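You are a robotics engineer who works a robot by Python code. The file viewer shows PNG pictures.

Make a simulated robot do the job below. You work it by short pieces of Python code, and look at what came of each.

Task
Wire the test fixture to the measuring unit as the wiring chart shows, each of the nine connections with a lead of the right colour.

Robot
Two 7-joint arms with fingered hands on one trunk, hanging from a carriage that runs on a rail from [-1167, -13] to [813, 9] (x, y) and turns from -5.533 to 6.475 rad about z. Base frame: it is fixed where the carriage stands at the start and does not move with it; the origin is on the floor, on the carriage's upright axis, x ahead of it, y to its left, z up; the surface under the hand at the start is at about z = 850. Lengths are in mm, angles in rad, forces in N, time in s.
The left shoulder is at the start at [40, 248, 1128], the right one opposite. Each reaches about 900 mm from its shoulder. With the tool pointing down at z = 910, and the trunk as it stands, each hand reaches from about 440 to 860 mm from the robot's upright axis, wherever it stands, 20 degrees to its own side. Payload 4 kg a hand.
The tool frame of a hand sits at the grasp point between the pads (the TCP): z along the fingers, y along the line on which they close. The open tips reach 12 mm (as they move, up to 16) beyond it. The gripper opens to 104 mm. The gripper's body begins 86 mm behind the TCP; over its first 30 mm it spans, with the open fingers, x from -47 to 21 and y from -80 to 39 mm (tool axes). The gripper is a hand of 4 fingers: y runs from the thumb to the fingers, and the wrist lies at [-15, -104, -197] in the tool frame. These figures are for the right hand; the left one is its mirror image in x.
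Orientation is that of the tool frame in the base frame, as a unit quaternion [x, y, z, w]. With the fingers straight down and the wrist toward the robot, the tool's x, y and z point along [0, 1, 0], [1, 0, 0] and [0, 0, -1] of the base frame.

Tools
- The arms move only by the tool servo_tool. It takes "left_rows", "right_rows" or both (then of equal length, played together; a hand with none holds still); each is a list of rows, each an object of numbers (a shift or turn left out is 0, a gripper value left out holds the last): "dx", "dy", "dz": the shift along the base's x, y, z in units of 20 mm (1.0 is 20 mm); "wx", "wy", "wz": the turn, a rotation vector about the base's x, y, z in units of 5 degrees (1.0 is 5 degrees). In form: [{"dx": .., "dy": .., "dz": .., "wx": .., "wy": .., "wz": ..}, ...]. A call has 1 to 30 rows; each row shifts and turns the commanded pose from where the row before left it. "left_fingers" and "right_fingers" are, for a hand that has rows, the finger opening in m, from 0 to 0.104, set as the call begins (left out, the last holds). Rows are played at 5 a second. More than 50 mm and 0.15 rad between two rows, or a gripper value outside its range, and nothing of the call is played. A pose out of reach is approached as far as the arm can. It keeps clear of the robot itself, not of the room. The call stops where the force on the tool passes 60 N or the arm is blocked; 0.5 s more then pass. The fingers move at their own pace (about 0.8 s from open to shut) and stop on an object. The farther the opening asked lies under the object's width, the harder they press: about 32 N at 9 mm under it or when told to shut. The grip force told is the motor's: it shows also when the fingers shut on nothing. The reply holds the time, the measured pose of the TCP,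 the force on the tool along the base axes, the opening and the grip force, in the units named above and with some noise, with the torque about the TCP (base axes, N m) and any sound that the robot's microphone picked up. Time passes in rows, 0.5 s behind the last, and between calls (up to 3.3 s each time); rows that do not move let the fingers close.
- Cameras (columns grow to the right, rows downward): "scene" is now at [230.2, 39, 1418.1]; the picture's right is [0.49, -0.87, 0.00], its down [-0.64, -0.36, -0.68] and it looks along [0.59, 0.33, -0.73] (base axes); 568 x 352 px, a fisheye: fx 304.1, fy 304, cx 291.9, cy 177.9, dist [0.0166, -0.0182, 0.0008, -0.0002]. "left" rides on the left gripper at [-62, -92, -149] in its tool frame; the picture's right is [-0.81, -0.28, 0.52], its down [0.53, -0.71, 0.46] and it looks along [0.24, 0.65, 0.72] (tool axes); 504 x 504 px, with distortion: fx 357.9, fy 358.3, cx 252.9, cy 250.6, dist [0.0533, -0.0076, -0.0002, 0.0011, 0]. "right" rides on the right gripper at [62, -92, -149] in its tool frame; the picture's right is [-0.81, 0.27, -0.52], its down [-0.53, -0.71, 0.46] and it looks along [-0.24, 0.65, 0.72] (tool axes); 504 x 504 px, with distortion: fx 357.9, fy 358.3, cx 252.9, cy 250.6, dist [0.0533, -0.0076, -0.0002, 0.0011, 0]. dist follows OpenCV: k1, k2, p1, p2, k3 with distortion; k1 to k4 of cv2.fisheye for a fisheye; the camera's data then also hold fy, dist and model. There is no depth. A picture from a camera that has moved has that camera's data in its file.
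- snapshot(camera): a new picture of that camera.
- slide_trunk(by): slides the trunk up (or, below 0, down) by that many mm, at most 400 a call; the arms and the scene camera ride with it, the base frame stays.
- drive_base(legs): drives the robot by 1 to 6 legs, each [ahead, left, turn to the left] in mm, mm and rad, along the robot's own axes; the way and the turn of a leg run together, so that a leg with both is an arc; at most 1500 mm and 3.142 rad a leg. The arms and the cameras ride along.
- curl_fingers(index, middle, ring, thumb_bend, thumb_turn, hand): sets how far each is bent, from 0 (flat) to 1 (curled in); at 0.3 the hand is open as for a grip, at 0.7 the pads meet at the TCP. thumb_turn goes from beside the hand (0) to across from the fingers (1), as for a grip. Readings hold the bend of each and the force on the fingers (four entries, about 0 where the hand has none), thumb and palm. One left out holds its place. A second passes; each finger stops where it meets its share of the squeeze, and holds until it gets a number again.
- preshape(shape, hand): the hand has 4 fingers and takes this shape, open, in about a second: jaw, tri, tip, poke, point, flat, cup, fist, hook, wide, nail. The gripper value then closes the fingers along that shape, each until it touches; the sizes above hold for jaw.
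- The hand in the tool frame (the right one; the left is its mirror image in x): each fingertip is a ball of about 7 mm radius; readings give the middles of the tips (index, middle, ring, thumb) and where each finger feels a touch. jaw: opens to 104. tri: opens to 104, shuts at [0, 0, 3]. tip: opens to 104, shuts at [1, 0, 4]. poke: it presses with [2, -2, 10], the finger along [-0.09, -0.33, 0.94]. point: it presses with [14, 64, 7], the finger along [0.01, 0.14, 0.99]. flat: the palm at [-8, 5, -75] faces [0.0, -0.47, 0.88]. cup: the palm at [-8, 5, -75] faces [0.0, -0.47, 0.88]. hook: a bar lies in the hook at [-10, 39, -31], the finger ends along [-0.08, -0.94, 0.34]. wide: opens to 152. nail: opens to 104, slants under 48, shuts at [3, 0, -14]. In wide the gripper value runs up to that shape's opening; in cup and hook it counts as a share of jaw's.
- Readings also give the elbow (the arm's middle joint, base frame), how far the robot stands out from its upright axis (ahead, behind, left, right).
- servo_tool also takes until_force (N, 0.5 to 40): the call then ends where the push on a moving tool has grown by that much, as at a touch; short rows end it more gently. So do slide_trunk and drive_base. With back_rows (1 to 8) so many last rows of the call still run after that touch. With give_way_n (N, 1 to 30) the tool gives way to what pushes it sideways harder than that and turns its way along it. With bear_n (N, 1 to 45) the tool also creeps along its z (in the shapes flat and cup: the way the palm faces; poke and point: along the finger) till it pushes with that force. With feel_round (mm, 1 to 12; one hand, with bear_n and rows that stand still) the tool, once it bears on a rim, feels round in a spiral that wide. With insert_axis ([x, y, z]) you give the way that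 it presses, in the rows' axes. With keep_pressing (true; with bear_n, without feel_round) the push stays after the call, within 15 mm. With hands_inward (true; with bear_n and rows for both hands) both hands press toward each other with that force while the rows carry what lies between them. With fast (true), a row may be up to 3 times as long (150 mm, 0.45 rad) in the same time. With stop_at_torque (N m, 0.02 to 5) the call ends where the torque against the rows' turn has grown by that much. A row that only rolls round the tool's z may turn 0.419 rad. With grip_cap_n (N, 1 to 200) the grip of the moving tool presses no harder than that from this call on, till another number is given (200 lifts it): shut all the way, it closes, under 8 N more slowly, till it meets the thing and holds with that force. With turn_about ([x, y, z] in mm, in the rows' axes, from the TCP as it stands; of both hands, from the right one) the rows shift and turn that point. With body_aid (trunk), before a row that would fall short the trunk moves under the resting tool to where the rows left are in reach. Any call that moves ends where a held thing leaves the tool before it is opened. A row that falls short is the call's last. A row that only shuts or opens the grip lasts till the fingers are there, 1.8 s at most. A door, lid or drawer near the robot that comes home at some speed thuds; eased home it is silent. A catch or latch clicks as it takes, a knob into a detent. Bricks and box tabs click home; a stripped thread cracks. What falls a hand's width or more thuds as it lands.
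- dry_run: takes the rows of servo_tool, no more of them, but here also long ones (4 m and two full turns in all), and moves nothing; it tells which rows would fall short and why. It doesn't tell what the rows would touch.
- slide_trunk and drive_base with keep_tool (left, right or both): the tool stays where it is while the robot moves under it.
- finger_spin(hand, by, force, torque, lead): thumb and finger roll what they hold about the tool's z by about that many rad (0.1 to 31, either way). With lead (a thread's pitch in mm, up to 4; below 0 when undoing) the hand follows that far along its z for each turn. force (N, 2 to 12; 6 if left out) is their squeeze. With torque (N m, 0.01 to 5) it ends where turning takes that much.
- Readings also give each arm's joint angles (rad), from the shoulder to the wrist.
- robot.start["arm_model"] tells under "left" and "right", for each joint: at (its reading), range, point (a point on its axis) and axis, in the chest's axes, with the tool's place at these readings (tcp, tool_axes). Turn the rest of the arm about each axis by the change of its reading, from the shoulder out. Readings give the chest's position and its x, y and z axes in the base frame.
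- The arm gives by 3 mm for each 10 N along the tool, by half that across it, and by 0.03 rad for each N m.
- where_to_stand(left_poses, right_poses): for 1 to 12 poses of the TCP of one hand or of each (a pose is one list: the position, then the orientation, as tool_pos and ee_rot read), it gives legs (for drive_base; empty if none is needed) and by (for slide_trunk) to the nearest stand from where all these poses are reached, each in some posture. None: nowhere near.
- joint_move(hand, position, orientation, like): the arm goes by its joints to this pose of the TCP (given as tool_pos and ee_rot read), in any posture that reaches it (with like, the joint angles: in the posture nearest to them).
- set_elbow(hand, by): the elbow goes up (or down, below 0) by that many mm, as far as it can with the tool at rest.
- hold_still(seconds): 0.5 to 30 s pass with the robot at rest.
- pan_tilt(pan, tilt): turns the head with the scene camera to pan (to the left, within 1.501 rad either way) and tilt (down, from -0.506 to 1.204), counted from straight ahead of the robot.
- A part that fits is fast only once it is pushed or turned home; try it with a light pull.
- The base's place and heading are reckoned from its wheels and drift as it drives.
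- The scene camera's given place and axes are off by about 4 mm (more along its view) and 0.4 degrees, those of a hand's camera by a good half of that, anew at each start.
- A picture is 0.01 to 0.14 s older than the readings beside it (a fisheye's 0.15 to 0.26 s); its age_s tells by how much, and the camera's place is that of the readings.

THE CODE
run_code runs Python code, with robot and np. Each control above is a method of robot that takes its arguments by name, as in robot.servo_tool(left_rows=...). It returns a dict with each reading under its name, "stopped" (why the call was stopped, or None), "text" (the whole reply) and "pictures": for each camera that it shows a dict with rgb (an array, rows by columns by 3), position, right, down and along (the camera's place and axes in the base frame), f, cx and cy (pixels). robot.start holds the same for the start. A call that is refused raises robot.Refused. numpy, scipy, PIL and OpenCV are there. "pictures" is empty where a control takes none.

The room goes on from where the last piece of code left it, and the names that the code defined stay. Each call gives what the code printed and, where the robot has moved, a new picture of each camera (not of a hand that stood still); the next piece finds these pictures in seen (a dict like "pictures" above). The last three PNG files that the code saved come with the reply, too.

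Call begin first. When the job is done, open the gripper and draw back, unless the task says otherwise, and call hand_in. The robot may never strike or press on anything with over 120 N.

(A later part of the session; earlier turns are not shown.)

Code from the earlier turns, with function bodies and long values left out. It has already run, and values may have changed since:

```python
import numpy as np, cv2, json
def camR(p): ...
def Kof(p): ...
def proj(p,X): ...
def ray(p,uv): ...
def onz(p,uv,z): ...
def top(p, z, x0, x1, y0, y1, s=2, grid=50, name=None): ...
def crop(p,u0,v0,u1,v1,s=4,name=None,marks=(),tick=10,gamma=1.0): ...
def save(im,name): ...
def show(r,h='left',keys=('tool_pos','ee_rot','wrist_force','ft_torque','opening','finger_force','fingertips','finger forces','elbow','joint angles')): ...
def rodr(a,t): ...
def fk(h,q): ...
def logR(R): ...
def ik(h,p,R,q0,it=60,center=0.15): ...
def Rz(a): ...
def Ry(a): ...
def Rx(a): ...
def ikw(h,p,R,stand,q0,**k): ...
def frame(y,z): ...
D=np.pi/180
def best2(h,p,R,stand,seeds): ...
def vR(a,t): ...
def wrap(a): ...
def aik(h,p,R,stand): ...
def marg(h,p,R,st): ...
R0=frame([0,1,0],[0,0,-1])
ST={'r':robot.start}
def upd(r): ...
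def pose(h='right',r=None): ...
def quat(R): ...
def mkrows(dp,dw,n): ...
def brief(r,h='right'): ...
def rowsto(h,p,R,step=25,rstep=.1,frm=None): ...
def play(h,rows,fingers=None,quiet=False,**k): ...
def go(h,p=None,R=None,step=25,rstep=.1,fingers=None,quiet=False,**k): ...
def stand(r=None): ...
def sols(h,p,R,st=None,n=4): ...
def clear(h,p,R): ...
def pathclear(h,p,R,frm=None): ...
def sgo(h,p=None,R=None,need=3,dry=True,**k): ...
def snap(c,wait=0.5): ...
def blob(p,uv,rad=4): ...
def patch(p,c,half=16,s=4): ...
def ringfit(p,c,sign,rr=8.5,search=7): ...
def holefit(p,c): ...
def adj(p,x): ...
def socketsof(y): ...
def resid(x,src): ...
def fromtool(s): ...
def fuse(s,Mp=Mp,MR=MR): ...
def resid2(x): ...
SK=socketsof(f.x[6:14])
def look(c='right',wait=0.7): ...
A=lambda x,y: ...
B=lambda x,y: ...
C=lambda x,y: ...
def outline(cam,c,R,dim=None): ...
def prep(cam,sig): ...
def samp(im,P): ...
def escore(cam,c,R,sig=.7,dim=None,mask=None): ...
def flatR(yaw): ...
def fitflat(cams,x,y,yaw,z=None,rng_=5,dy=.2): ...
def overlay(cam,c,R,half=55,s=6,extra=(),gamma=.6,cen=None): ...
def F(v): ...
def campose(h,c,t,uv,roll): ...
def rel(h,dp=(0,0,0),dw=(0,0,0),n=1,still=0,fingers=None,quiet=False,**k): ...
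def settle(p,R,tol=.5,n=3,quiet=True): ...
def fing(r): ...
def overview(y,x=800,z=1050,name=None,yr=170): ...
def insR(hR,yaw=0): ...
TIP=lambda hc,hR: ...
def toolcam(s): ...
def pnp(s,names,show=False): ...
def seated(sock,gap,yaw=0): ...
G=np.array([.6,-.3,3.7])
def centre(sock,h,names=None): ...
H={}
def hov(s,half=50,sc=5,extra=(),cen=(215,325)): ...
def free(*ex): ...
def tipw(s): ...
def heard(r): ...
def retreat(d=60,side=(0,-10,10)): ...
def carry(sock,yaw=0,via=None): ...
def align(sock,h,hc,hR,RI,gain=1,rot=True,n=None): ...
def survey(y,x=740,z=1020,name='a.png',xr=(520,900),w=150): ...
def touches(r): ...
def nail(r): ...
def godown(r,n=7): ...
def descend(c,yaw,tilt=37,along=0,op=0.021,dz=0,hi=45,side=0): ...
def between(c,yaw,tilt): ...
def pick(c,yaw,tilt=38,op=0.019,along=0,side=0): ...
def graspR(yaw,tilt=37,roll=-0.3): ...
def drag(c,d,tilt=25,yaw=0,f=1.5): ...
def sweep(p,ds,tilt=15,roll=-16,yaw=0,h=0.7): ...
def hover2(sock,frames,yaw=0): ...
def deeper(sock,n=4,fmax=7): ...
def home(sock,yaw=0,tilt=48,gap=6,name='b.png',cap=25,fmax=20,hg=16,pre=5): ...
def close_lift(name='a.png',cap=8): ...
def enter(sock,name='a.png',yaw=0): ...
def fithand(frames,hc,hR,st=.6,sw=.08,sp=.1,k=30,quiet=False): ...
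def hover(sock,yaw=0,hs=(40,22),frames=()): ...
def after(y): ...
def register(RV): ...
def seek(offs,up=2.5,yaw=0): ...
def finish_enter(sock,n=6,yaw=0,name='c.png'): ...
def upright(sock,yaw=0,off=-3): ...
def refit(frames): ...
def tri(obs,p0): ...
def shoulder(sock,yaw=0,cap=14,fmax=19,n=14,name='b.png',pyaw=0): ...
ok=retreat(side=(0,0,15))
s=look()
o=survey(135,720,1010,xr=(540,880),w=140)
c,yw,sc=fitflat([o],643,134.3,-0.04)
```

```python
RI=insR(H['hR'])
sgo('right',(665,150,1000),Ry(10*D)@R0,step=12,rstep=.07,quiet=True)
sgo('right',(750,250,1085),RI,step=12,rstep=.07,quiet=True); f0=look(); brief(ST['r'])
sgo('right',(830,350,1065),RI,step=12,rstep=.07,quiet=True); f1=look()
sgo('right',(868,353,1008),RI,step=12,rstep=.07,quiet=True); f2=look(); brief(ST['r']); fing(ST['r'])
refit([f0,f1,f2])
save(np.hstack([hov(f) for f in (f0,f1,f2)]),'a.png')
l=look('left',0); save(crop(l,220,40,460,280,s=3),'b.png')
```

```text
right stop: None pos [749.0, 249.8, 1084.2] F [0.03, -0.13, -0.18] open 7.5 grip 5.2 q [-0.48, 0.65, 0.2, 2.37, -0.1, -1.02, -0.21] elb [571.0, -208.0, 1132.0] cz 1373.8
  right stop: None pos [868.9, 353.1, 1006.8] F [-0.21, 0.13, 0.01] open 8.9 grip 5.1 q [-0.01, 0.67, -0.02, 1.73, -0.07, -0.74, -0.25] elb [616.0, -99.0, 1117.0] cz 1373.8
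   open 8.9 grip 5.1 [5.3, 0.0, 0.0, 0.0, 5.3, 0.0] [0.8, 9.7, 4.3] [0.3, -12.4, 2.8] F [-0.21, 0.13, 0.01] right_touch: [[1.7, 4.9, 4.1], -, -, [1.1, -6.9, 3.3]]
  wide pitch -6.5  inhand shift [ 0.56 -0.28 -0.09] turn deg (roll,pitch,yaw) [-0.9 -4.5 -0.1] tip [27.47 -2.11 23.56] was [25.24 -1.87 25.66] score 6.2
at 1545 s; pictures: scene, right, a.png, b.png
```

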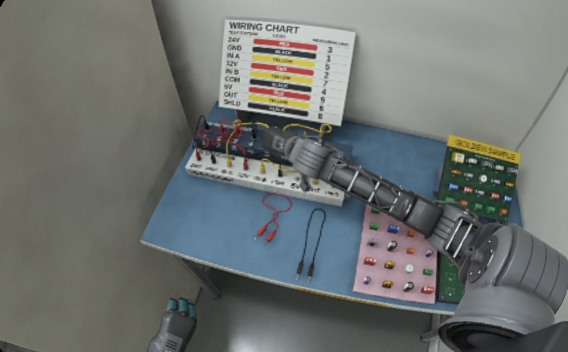

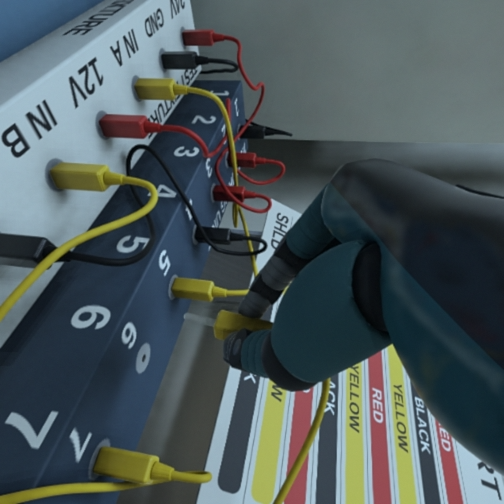

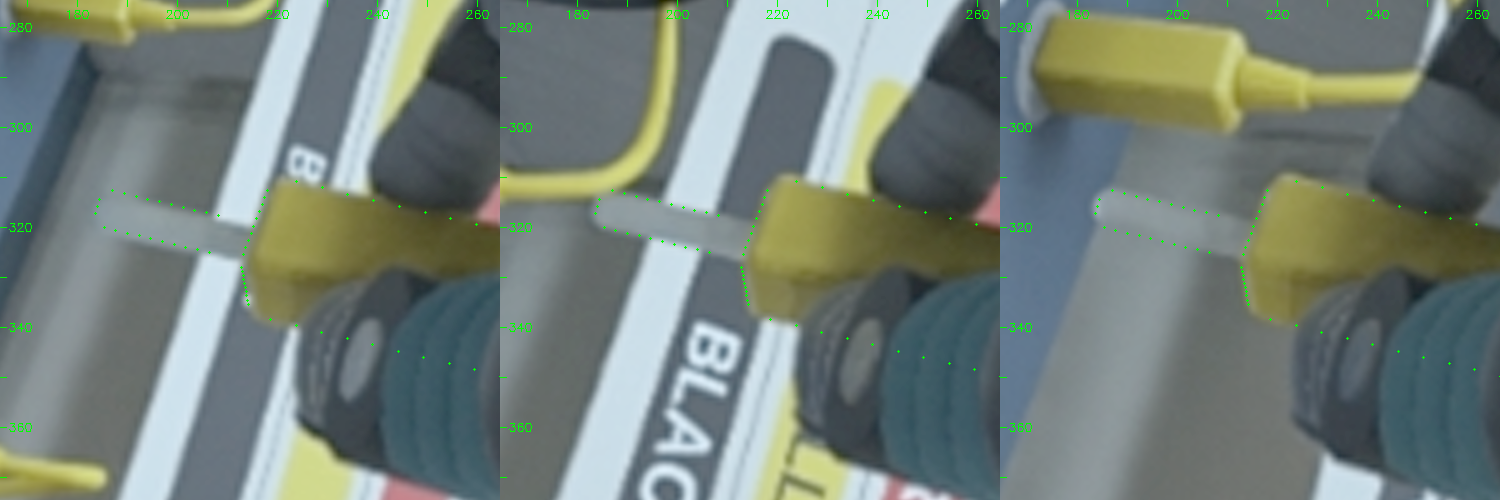

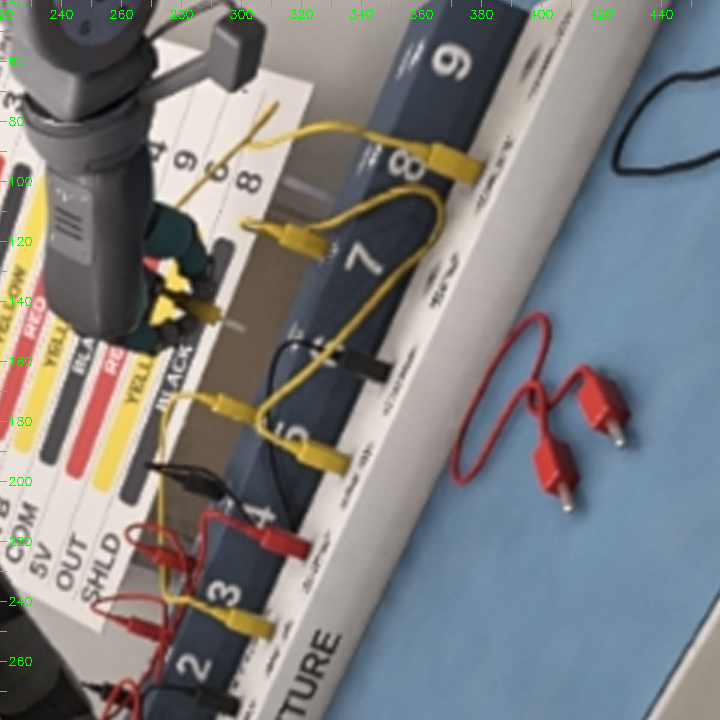

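```python
hover('U6',hs=(26,14),frames=[f2]); brief(ST['r'])
```

```text
open 8.9 grip 5.3 [5.3, 0.0, 0.1, 0.0, 5.4, 0.0] [0.8, 9.7, 4.3] [0.3, -12.4, 2.8] F [-0.12, 0.13, 0.1] right_touch: [[1.2, 4.5, 3.7], -, -, [0.8, -6.4, 3.1]]
  wide pitch -3.6  inhand shift [ 0.35 -0.16 -0.05] turn deg (roll,pitch,yaw) [-2.1 -2.2 -1.4] tip [26.45 -1.14 24.62] was [25.24 -1.87 25.66] score 5.2
  tip-socket [ 1.08  2.54 14.86] turn [-1.2  2.6 -0.1] ['U6']
  tip-socket [ 0.3  -1.57  8.74] turn [0. 0. 0.] []
  at [-1.01 -1.47  3.33] []
  right stop: None pos [912.2, 348.1, 973.9] F [-0.04, -0.27, -0.45] open 8.9 grip 5.1 q [0.08, 0.7, -0.09, 1.53, -0.05, -0.67, -0.31] elb [624.0, -80.0, 1127.0] cz 1373.8
at 1553 s; pictures: scene, right, a.png
```

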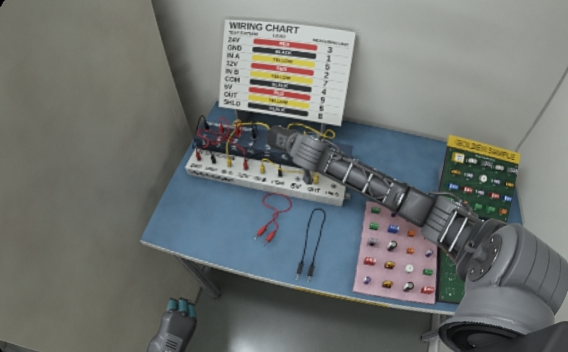

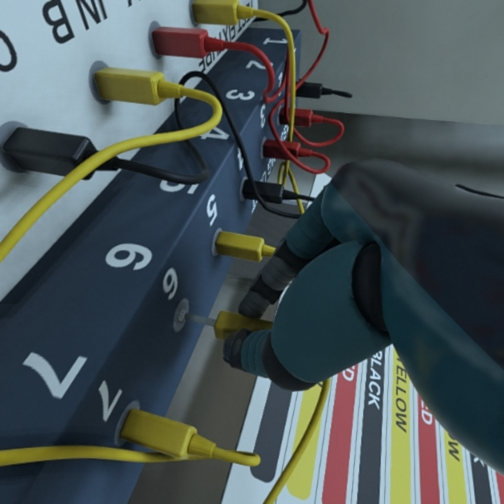

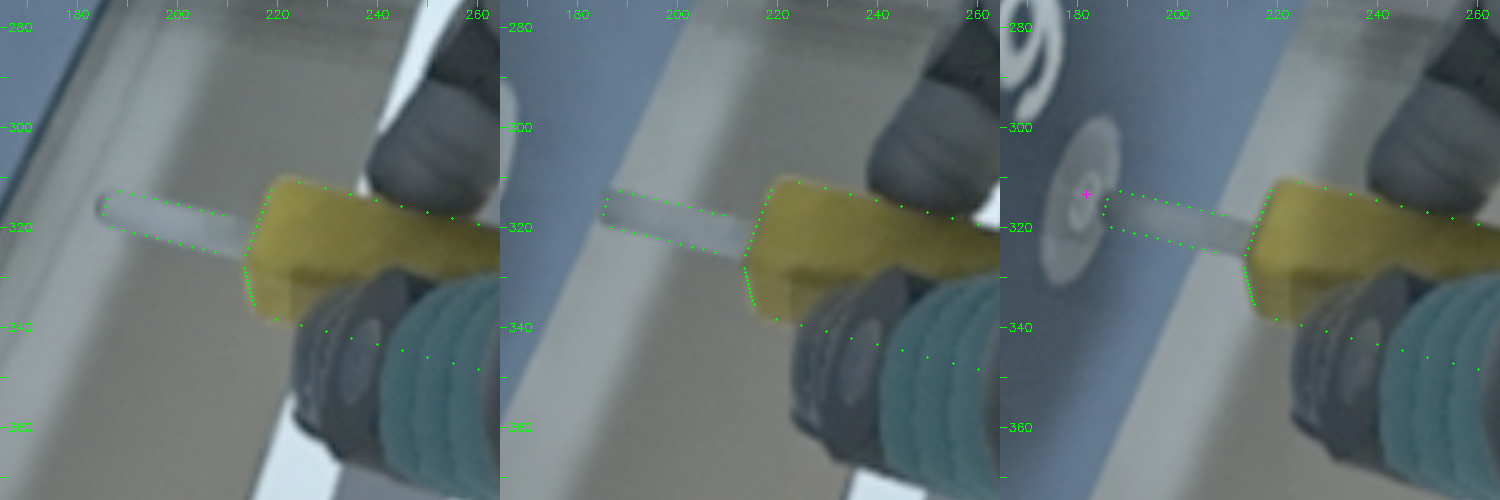

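```python
H['e']=np.array([-1.9,-1.3,3.1]); ok=enter('U6'); print(ok)
```

```text
Fz [-0.32, 0.05, -0.08, 0.52, 2.18, 2.75, 3.85, 2.17, 3.13] Fy [0.02, -0.01, -0.16, 0.12, -0.11, 0.54, -0.04, -0.86, -0.95]
   open 8.1 grip 10.9 [10.1, 0.0, 0.1, 0.0, 11.0, 0.0] [1.7, 9.8, 4.5] [0.6, -12.5, 3.5] F [-0.14, -0.95, 3.13] right_touch: [[1.5, 4.8, 3.3], -, -, [1.4, -6.7, 3.7]]
  grip pt [-1.9  0.3 21.2] ok
True
at 1563 s; pictures: scene, right, a.png
```

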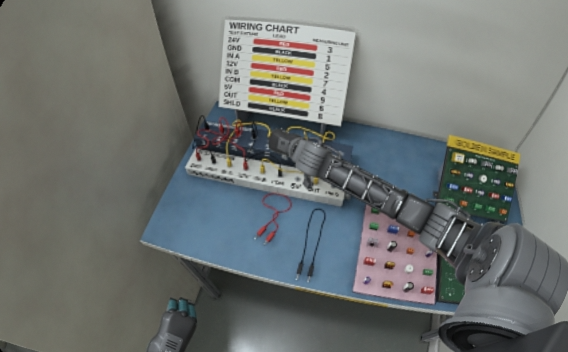

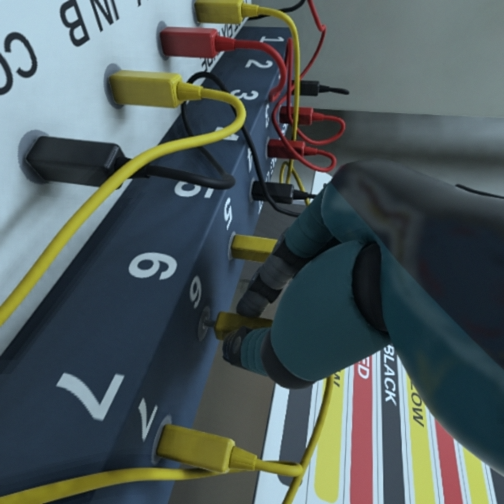

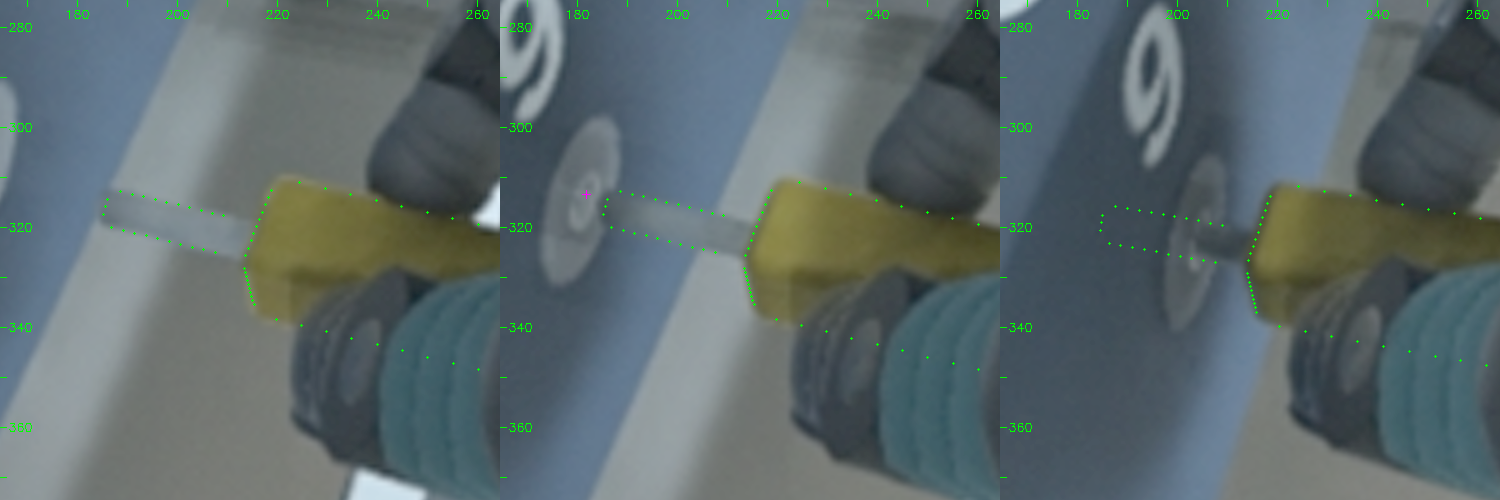

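```python
ok=home('U6',tilt=48,gap=7,pre=3,hg=17); print(ok)
```

```text
centre by [ 1.9 -1.4  2.1] [-0.  13.   0.8]
  grip point [ 1.5  0.5 23.2] []
   open 6.8 grip 25.2 [23.4, 0.1, 0.0, 0.0, 23.3, 0.0] [1.5, 9.6, 4.1] [-0.3, -10.1, 2.5] F [0.04, 0.14, -0.14] right_touch: [[0.8, 5.5, 3.6], -, -, [0.1, -5.6, 2.4]]
    2.5 [-0.44 -0.14  2.75] dh 1.3 [1.5, 9.6, 4.1] [-0.3, -10.1, 2.5] 
    5.0 [-0.76 -0.05  5.57] dh 1.3 [1.5, 9.6, 4.1] [-0.9, -10.3, 2.1] 
    6.5 [-1.02 -0.68  6.3 ] dh 1.9 [1.5, 9.6, 4.1] [-0.9, -10.3, 2.1] 
    8.0 [-0.29 -0.19  7.47] dh 1.2 [1.5, 9.6, 4.1] [-1.8, -10.9, 1.7] 
    9.5 [-0.65 -0.44  9.27] dh 1.3 [1.5, 9.6, 4.1] [-1.8, -10.9, 1.7] 
    11.0 [-0.48 -1.54 10.28] dh 0.6 [1.5, 9.6, 4.1] [-1.2, -10.1, 2.4] 
    12.5 [ 0.03 -0.38  7.58] dh -0.6 [1.5, 9.6, 4.1] [-1.2, -10.1, 2.4] heard: snap
    14.0 [ 0.49 -0.85  7.85] dh -0.6 [1.5, 9.6, 4.1] [-1.2, -10.1, 2.4] 
    15.5 [-0.57 -0.31 10.49] dh -0.6 [1.5, 9.6, 4.1] [-0.5, -10.1, 2.7] 
    17.0 [-1.6  -0.59 12.66] dh -1.3 [1.5, 9.6, 4.1] [-0.5, -10.1, 2.7] 
SNAP
True
at 1584 s; pictures: scene, right, b.png
```

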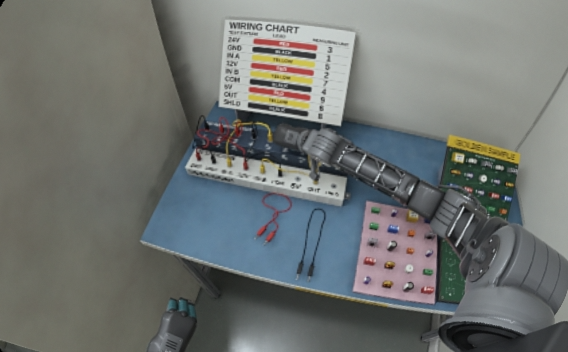

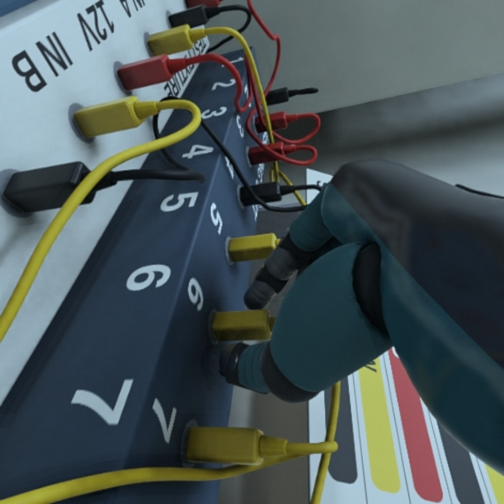

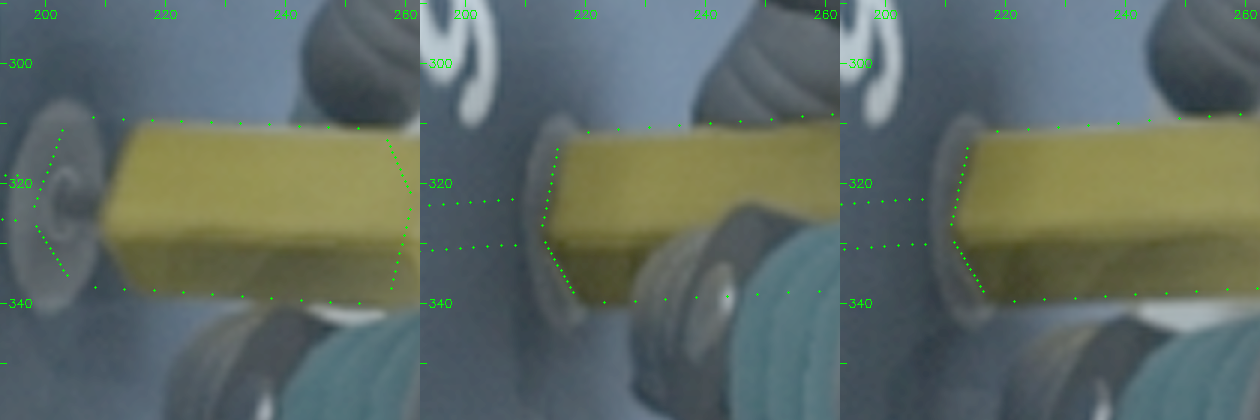

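```python
ok=retreat(side=(0,0,15)); print(ok)
sgo('right',(850,320,1065),Ry(-28*D)@R0,quiet=True,until_force=6); brief(ST['r'])
sgo('right',(850,190,1065),Ry(-35*D)@R0,quiet=True,until_force=6); o1=look(); brief(ST['r'])
sgo('right',(880,270,1090),Rx(-20*D)@Ry(-15*D)@R0,quiet=True,until_force=6); o2=look(); brief(ST['r'])
save(np.hstack([cv2.resize(q['rgb'],None,fx=1.9,fy=1.9,interpolation=cv2.INTER_CUBIC) for q in (o1,o2)]),'b.png')
o=survey(300,730,1015,xr=(540,860),w=120); brief(ST['r'])
print(fitflat([o],642,354,-0.38)); print(fitflat([o],630,325,-0.38))
```

```text
True
  right stop: None pos [849.2, 316.3, 1065.0] F [0.5, 0.7, -0.5] open 21.5 grip 0.0 q [-0.01, 1.0, 0.05, 1.83, 0.71, -1.02, -0.29] elb [678.0, -125.0, 1200.0] cz 1375.0
  right stop: None pos [852.4, 191.8, 1066.4] F [-0.4, -0.05, -0.01] open 21.5 grip 0.0 q [-0.62, 0.84, 0.61, 2.1, 0.7, -0.93, -0.46] elb [616.0, -234.0, 1197.0] cz 1375.0
  right stop: None pos [878.7, 271.2, 1089.7] F [0.12, -0.18, 0.32] open 21.5 grip 0.1 q [0.37, 1.17, -0.22, 1.58, 1.07, -1.38, -0.4] elb [718.0, -88.0, 1258.0] cz 1372.2
  right stop: None pos [730.8, 302.3, 1013.5] F [0.07, -0.09, -0.19] open 21.5 grip 0.1 q [0.35, 0.98, -0.41, 1.83, 0.81, -1.5, -0.07] elb [695.0, -62.0, 1201.0] cz 1372.2
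(array([642.90307013, 356.01088778, 856.5       ]), np.float64(-0.3267812741898699), np.float64(6.249987466823064))
(array([630.90111892, 326.17788913, 856.5       ]), np.float64(-0.3298892904500004), np.float64(6.60875022091898))
at 1606 s; pictures: scene, right, b.png, a.png
```

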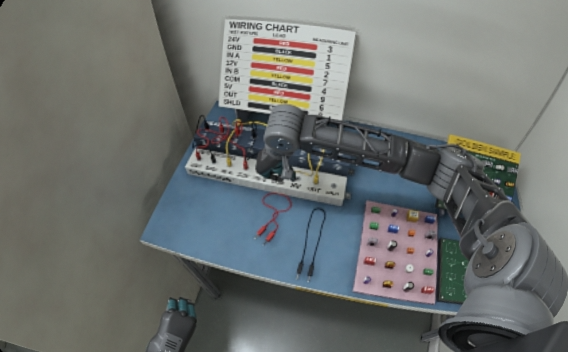

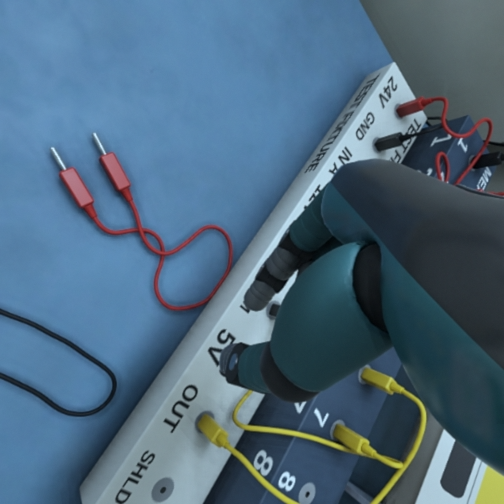

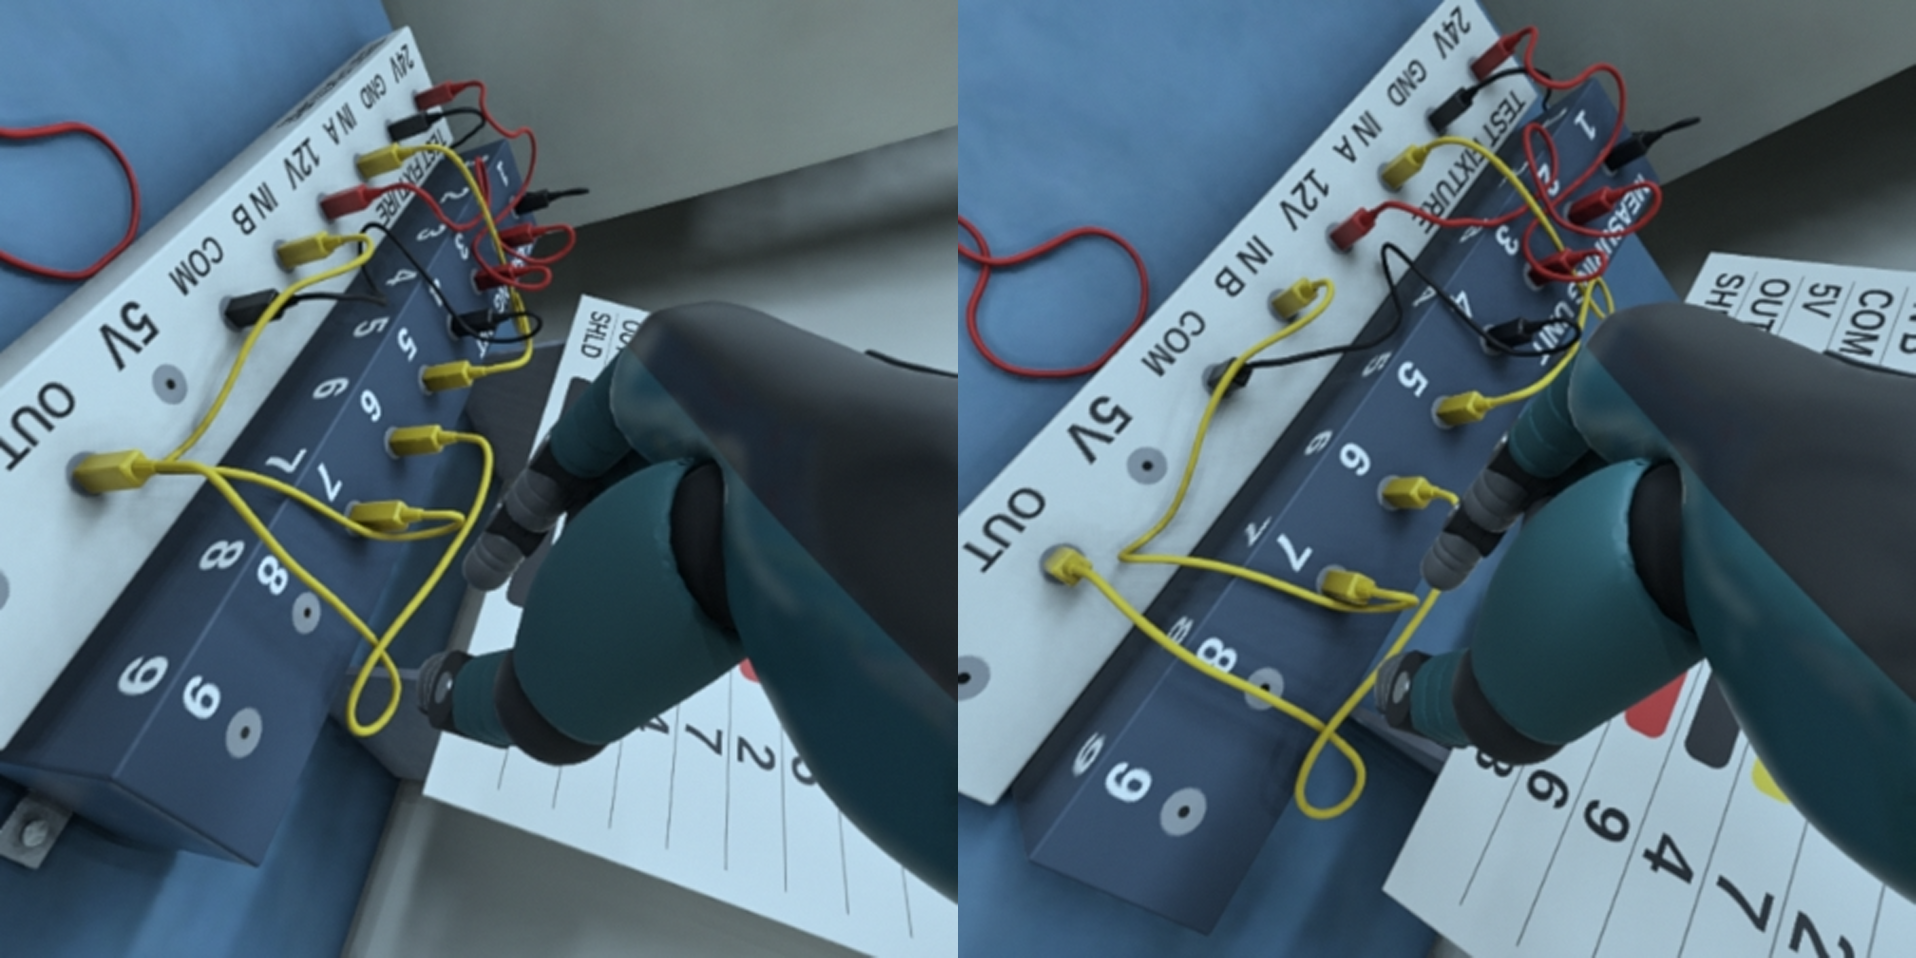

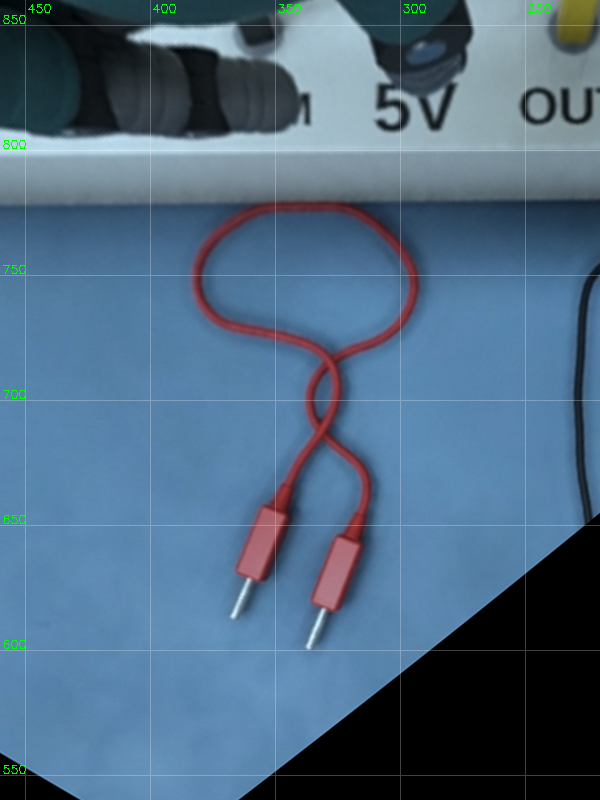

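```python
def ray(v,u):
    x=cv2.undistortPoints(np.array([[u]],float),np.array([[v['f'],0,v['cx']],[0,v['fy'],v['cy']],[0,0,1]]),np.array(v['dist']))[0,0]
    d=v['right']*x[0]+v['down']*x[1]+v['along']; return np.array(v['position']),d/np.linalg.norm(d)
def polydist(P,q):
    P=np.array(P,float); a=P[:-1]; b=P[1:]; t=np.clip(((q-a)*(b-a)).sum(1)/((b-a)**2).sum(1),0,1); return np.linalg.norm(a+t[:,None]*(b-a)-q,axis=1).min()
def curve3(va,pa,vb,pb,lo=60,hi=400):
    out=[]
    for u in pa:
        o_,d=ray(va,u); ts=np.arange(lo,hi,.5); e=[polydist(pb,np.array(proj(vb,o_+t*d)).ravel()) for t in ts]; i=np.argmin(e); out.append(o_+ts[i]*d); print(np.round(out[-1],1),'%.1f'%e[i])
    return np.array(out)
p1=np.array([(155,466),(200,468),(220,485),(260,537),(300,577),(340,612),(378,642),(397,680),(395,705),(365,733),(352,715),(360,685),(380,650),(430,590),(470,530),(488,480),(483,445),(455,437)])/1.9
p2=(np.array([(1090,575),(1130,615),(1180,652),(1230,680),(1265,697),(1325,727),(1358,765),(1350,800),(1320,816),(1300,795),(1310,760),(1380,672),(1430,600)])-[958,0])/1.9
C=curve3(o2,p2,o1,p1); print(SK['U8'],SK['U9'])
```

```text
[828.1 236.5 944.3] 0.1
[846.9 232.1 955.7] 0.1
[870.8 230.5 957.3] 0.1
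[ 856.1  231.  1051.5] 0.0
[ 875.5  232.5 1035. ] 0.0
[933.1 236.2 977.4] 0.0
[995.4 231.4 920.4] 0.1
[980.6 217.2 950.5] 0.0
[968.5 205.8 953.9] 0.0
[932.6 211.4 988.8] 0.1
[943.8 222.6 962.9] 0.1
[938.4 265.8 983.7] 0.1
[934.3 300.6 995.2] 0.1
[919.55586895 236.56411234 935.56508985] [920.14531351 180.58530469 935.56508985]
at 1606 s; pictures: none, as the robot has not moved
```

```python
Rn=Rx(18*D)@Ry(-22*D)@R0; bl=np.array([0.8,9,4])
def ballto(p,**k): return sgo('right',np.array(p,float)-Rn@bl,Rn,quiet=True,**k)
sgo('right',(830,230,1050),Ry(-25*D)@R0,quiet=True,fingers=0.006)
ballto((905,212,1020),until_force=5); brief(ST['r'])
ballto((918,214,965),until_force=4,need=-5); s1=look(); fing(ST['r'])
r=rel('right',np.array([920,216,945.5])-(s1['tp']+s1['tR']@bl),n=4,until_force=3,quiet=True); fing(r); s2=look(); print(s2['tp']+s2['tR']@bl)
save(np.hstack([crop(s,130,220,330,420,s=4,gamma=.6) for s in (s1,s2)]),'a.png')
```

```text
right stop: None pos [905.9, 201.7, 1019.9] F [0.4, -0.5, 0.3] open 6.0 grip 0.0 q [-0.68, 0.94, 0.58, 1.73, 1.46, -0.48, -0.89] elb [637.0, -235.0, 1217.0] cz 1373.8
   open 6.0 grip 0.0 [0.1, 0.0, 0.0, 0.0, 0.1, 0.0] [0.5, 9.4, 4.7] [-1.2, -10.4, 2.4] F [0.1, 0.26, -0.07]
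  right stop: stopped in row 4 (right hand): the force on the tool changed by as much as was asked; the commanded pose now lies on the row's line, as far along as the tool got pos [919.3, 206.6, 951.1] F [-0.3, 0.7, 0.6] open 6.4 grip 0.1 q [-0.48, 0.89, 0.38, 1.53, 1.6, -0.43, -1.16] elb [632.0, -207.0, 1187.0] cz 1373.6
   open 6.4 grip 0.1 [0.1, 0.1, 0.1, 0.1, 0.4, 0.0] [0.5, 9.4, 4.7] [-0.1, -9.9, 3.3] F None right_touch: [-, -, -, [3.9, -14.0, 12.6]]
[919.55334341 214.78394158 949.83271524]
at 1618 s; pictures: scene, right, a.png
```

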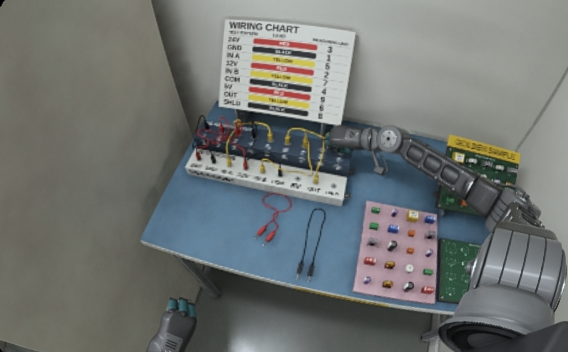

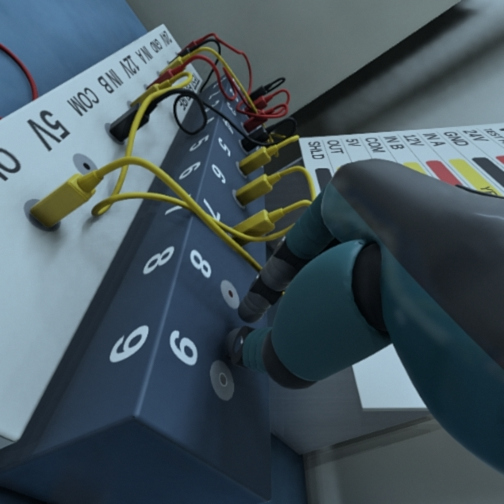

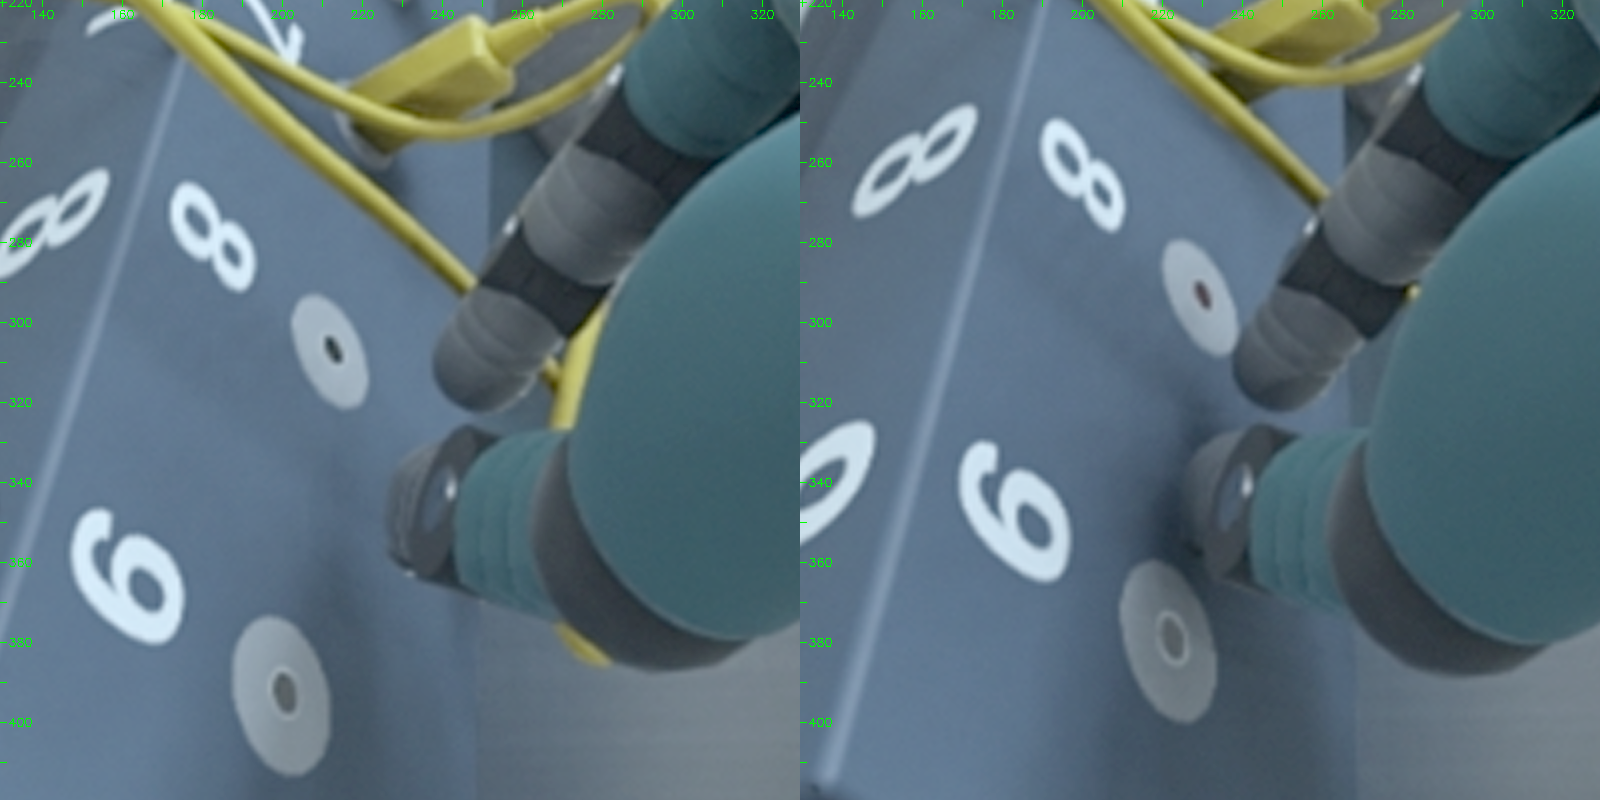

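```python
r=rel('right',(0,0,2),quiet=True)
r=rel('right',(0,42,0),n=10,until_force=4,quiet=True); fing(r); s1=look(); print(s1['tp']+s1['tR']@bl)
r=rel('right',(0,-35,0),n=5,until_force=4,quiet=True); s2=look()
r=rel('right',(-25,-10,45),n=5,until_force=4,quiet=True); s3=look()
save(np.hstack([s['rgb'] for s in (s1,s2,s3)]),'a.png')
```

```text
open 7.8 grip 0.1 [0.0, 0.0, 0.0, 0.1, 0.0, 0.0] [0.5, 9.4, 4.7] [0.3, -9.8, 3.1] F None
[918.60536333 257.36387509 952.48515443]
at 1628 s; pictures: scene, right, a.png
```

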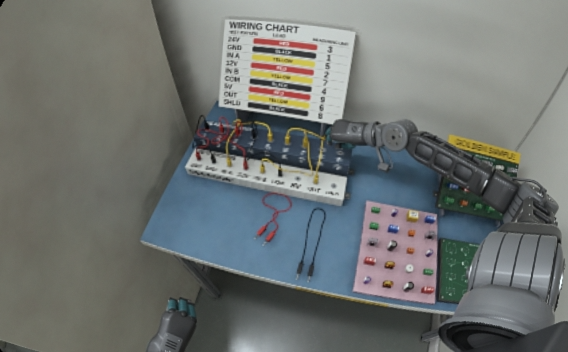

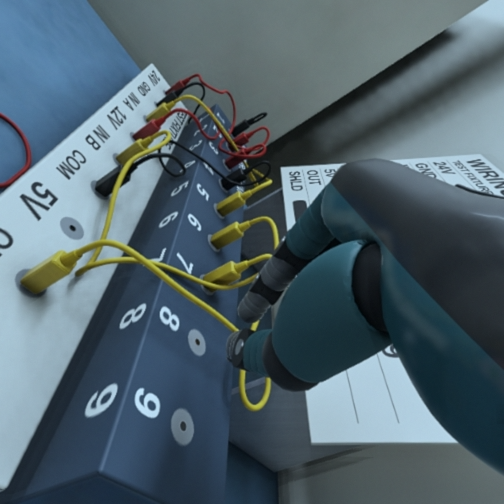

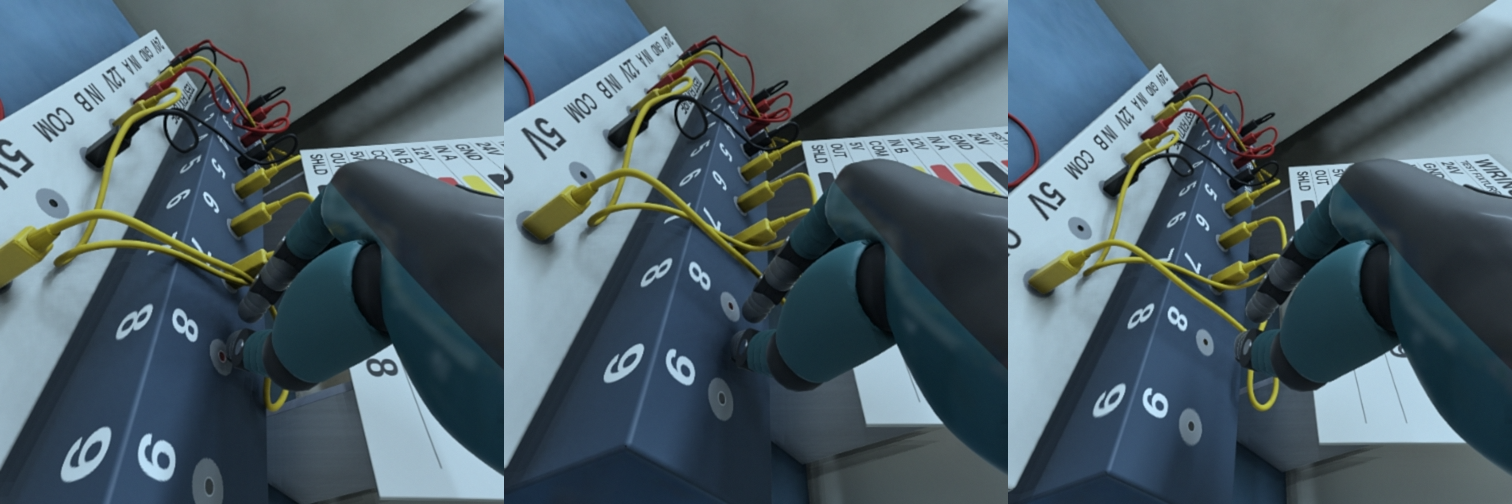

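```python
v3=s3
sgo('right',(880,215,1070),Ry(-15*D)@R0,quiet=True,until_force=6)
sgo('right',(880,270,1090),Rx(-20*D)@Ry(-15*D)@R0,quiet=True,until_force=6); o2=look(); brief(ST['r'])
mk=lambda v:[np.array(proj(v,SK['U8']+[0,0,h])).ravel() for h in (0,10,20,30,40)]
save(np.hstack([crop(o2,50,270,250,470,s=4,marks=mk(o2)),crop(v3,80,220,280,420,s=4,marks=mk(v3))]),'a.png')
```

```text
right stop: None pos [879.8, 271.0, 1089.8] F [-0.18, 0.38, 0.11] open 7.8 grip 0.0 q [-0.78, 1.86, 0.44, 1.58, 1.61, -0.86, -0.27] elb [736.0, -76.0, 1428.0] cz 1371.5
at 1635 s; pictures: scene, right, a.png
```

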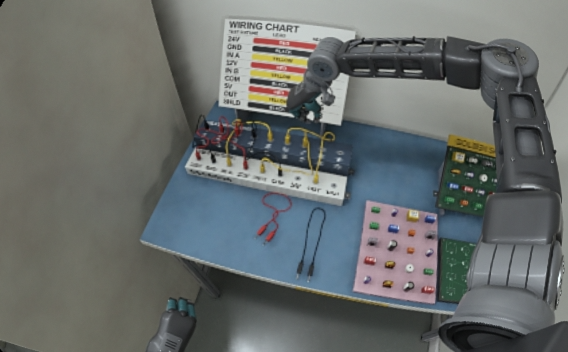

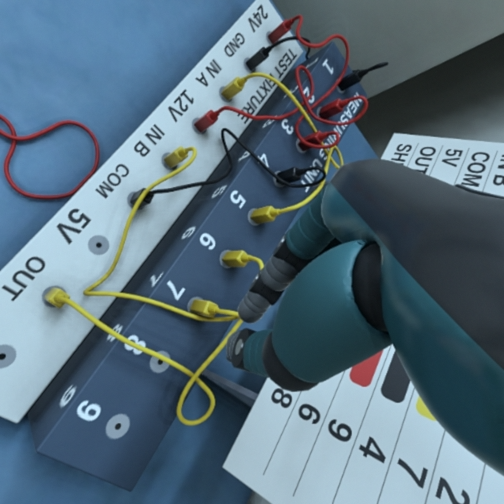

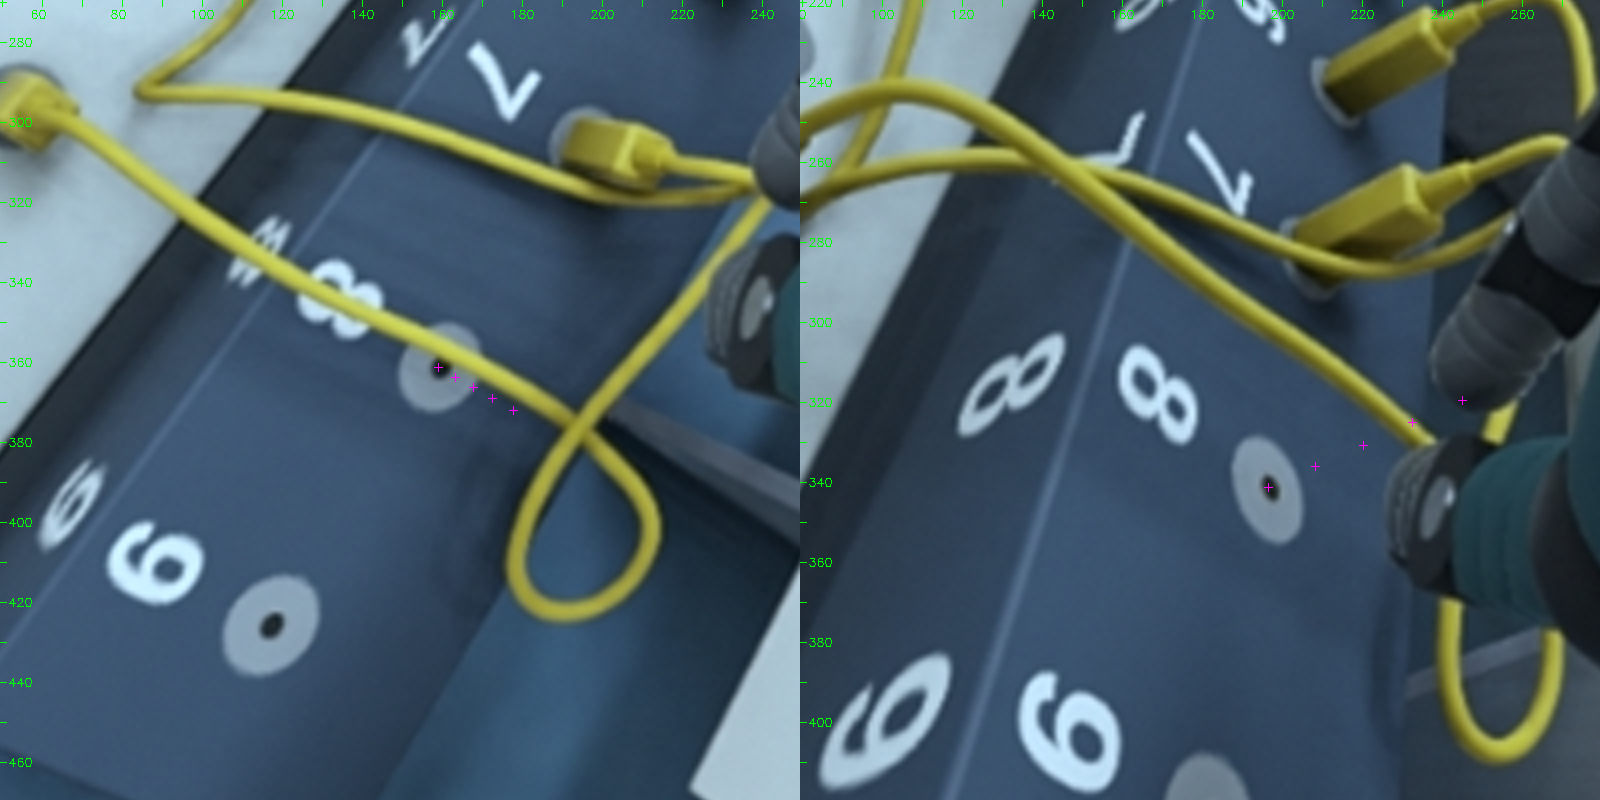

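```python
C=curve3(o2,[(130,342),(145,349.5),(160,356.5),(175,363),(190,373)],v3,[(130,251),(160,272),(180,287),(200,302),(220,316),(232,325),(240,331)],lo=200,hi=330)
r=robot.set_elbow(hand='right',by=-150); ST['r']=r; brief(r)
Rn=Ry(-18*D)@R0
def gto(p,**k): return sgo('right',np.array(p,float)-Rn@G,Rn,quiet=True,**k)
gto((895,238,1030),fingers=0.022); brief(ST['r'])
gto((905,238,975),need=-5,until_force=4); s1=look(); brief(ST['r'])
save(crop(s1,130,220,330,420,s=4,gamma=.6),'a.png')
```

```text
[879.4 236.3 960.2] 0.3
[892.7 237.6 960.5] 0.1
[906.2 239.3 961.3] 0.1
[920.4 241.4 961.5] 0.1
[935.9 241.4 963.5] 5.7
  right stop: None pos [879.9, 271.0, 1090.0] F [0.4, -0.7, -0.9] open 7.8 grip 0.0 q [-1.05, 1.76, 0.82, 1.58, 1.5, -0.98, -0.28] elb [735.0, -91.0, 1391.0] cz 1367.1
  right stop: None pos [894.1, 235.9, 1032.9] F [-0.3, 0.2, -0.6] open 23.1 grip 0.0 q [-0.84, 1.42, 0.54, 1.71, 1.32, -0.58, -0.35] elb [714.0, -179.0, 1327.0] cz 1372.4
  right stop: None pos [903.8, 238.6, 979.6] F [0.09, 0.29, -0.03] open 23.1 grip 0.1 q [-0.95, 1.66, 0.32, 1.57, 1.48, -0.23, -0.31] elb [734.0, -126.0, 1378.0] cz 1379.2
at 1641 s; pictures: scene, right, a.png
```

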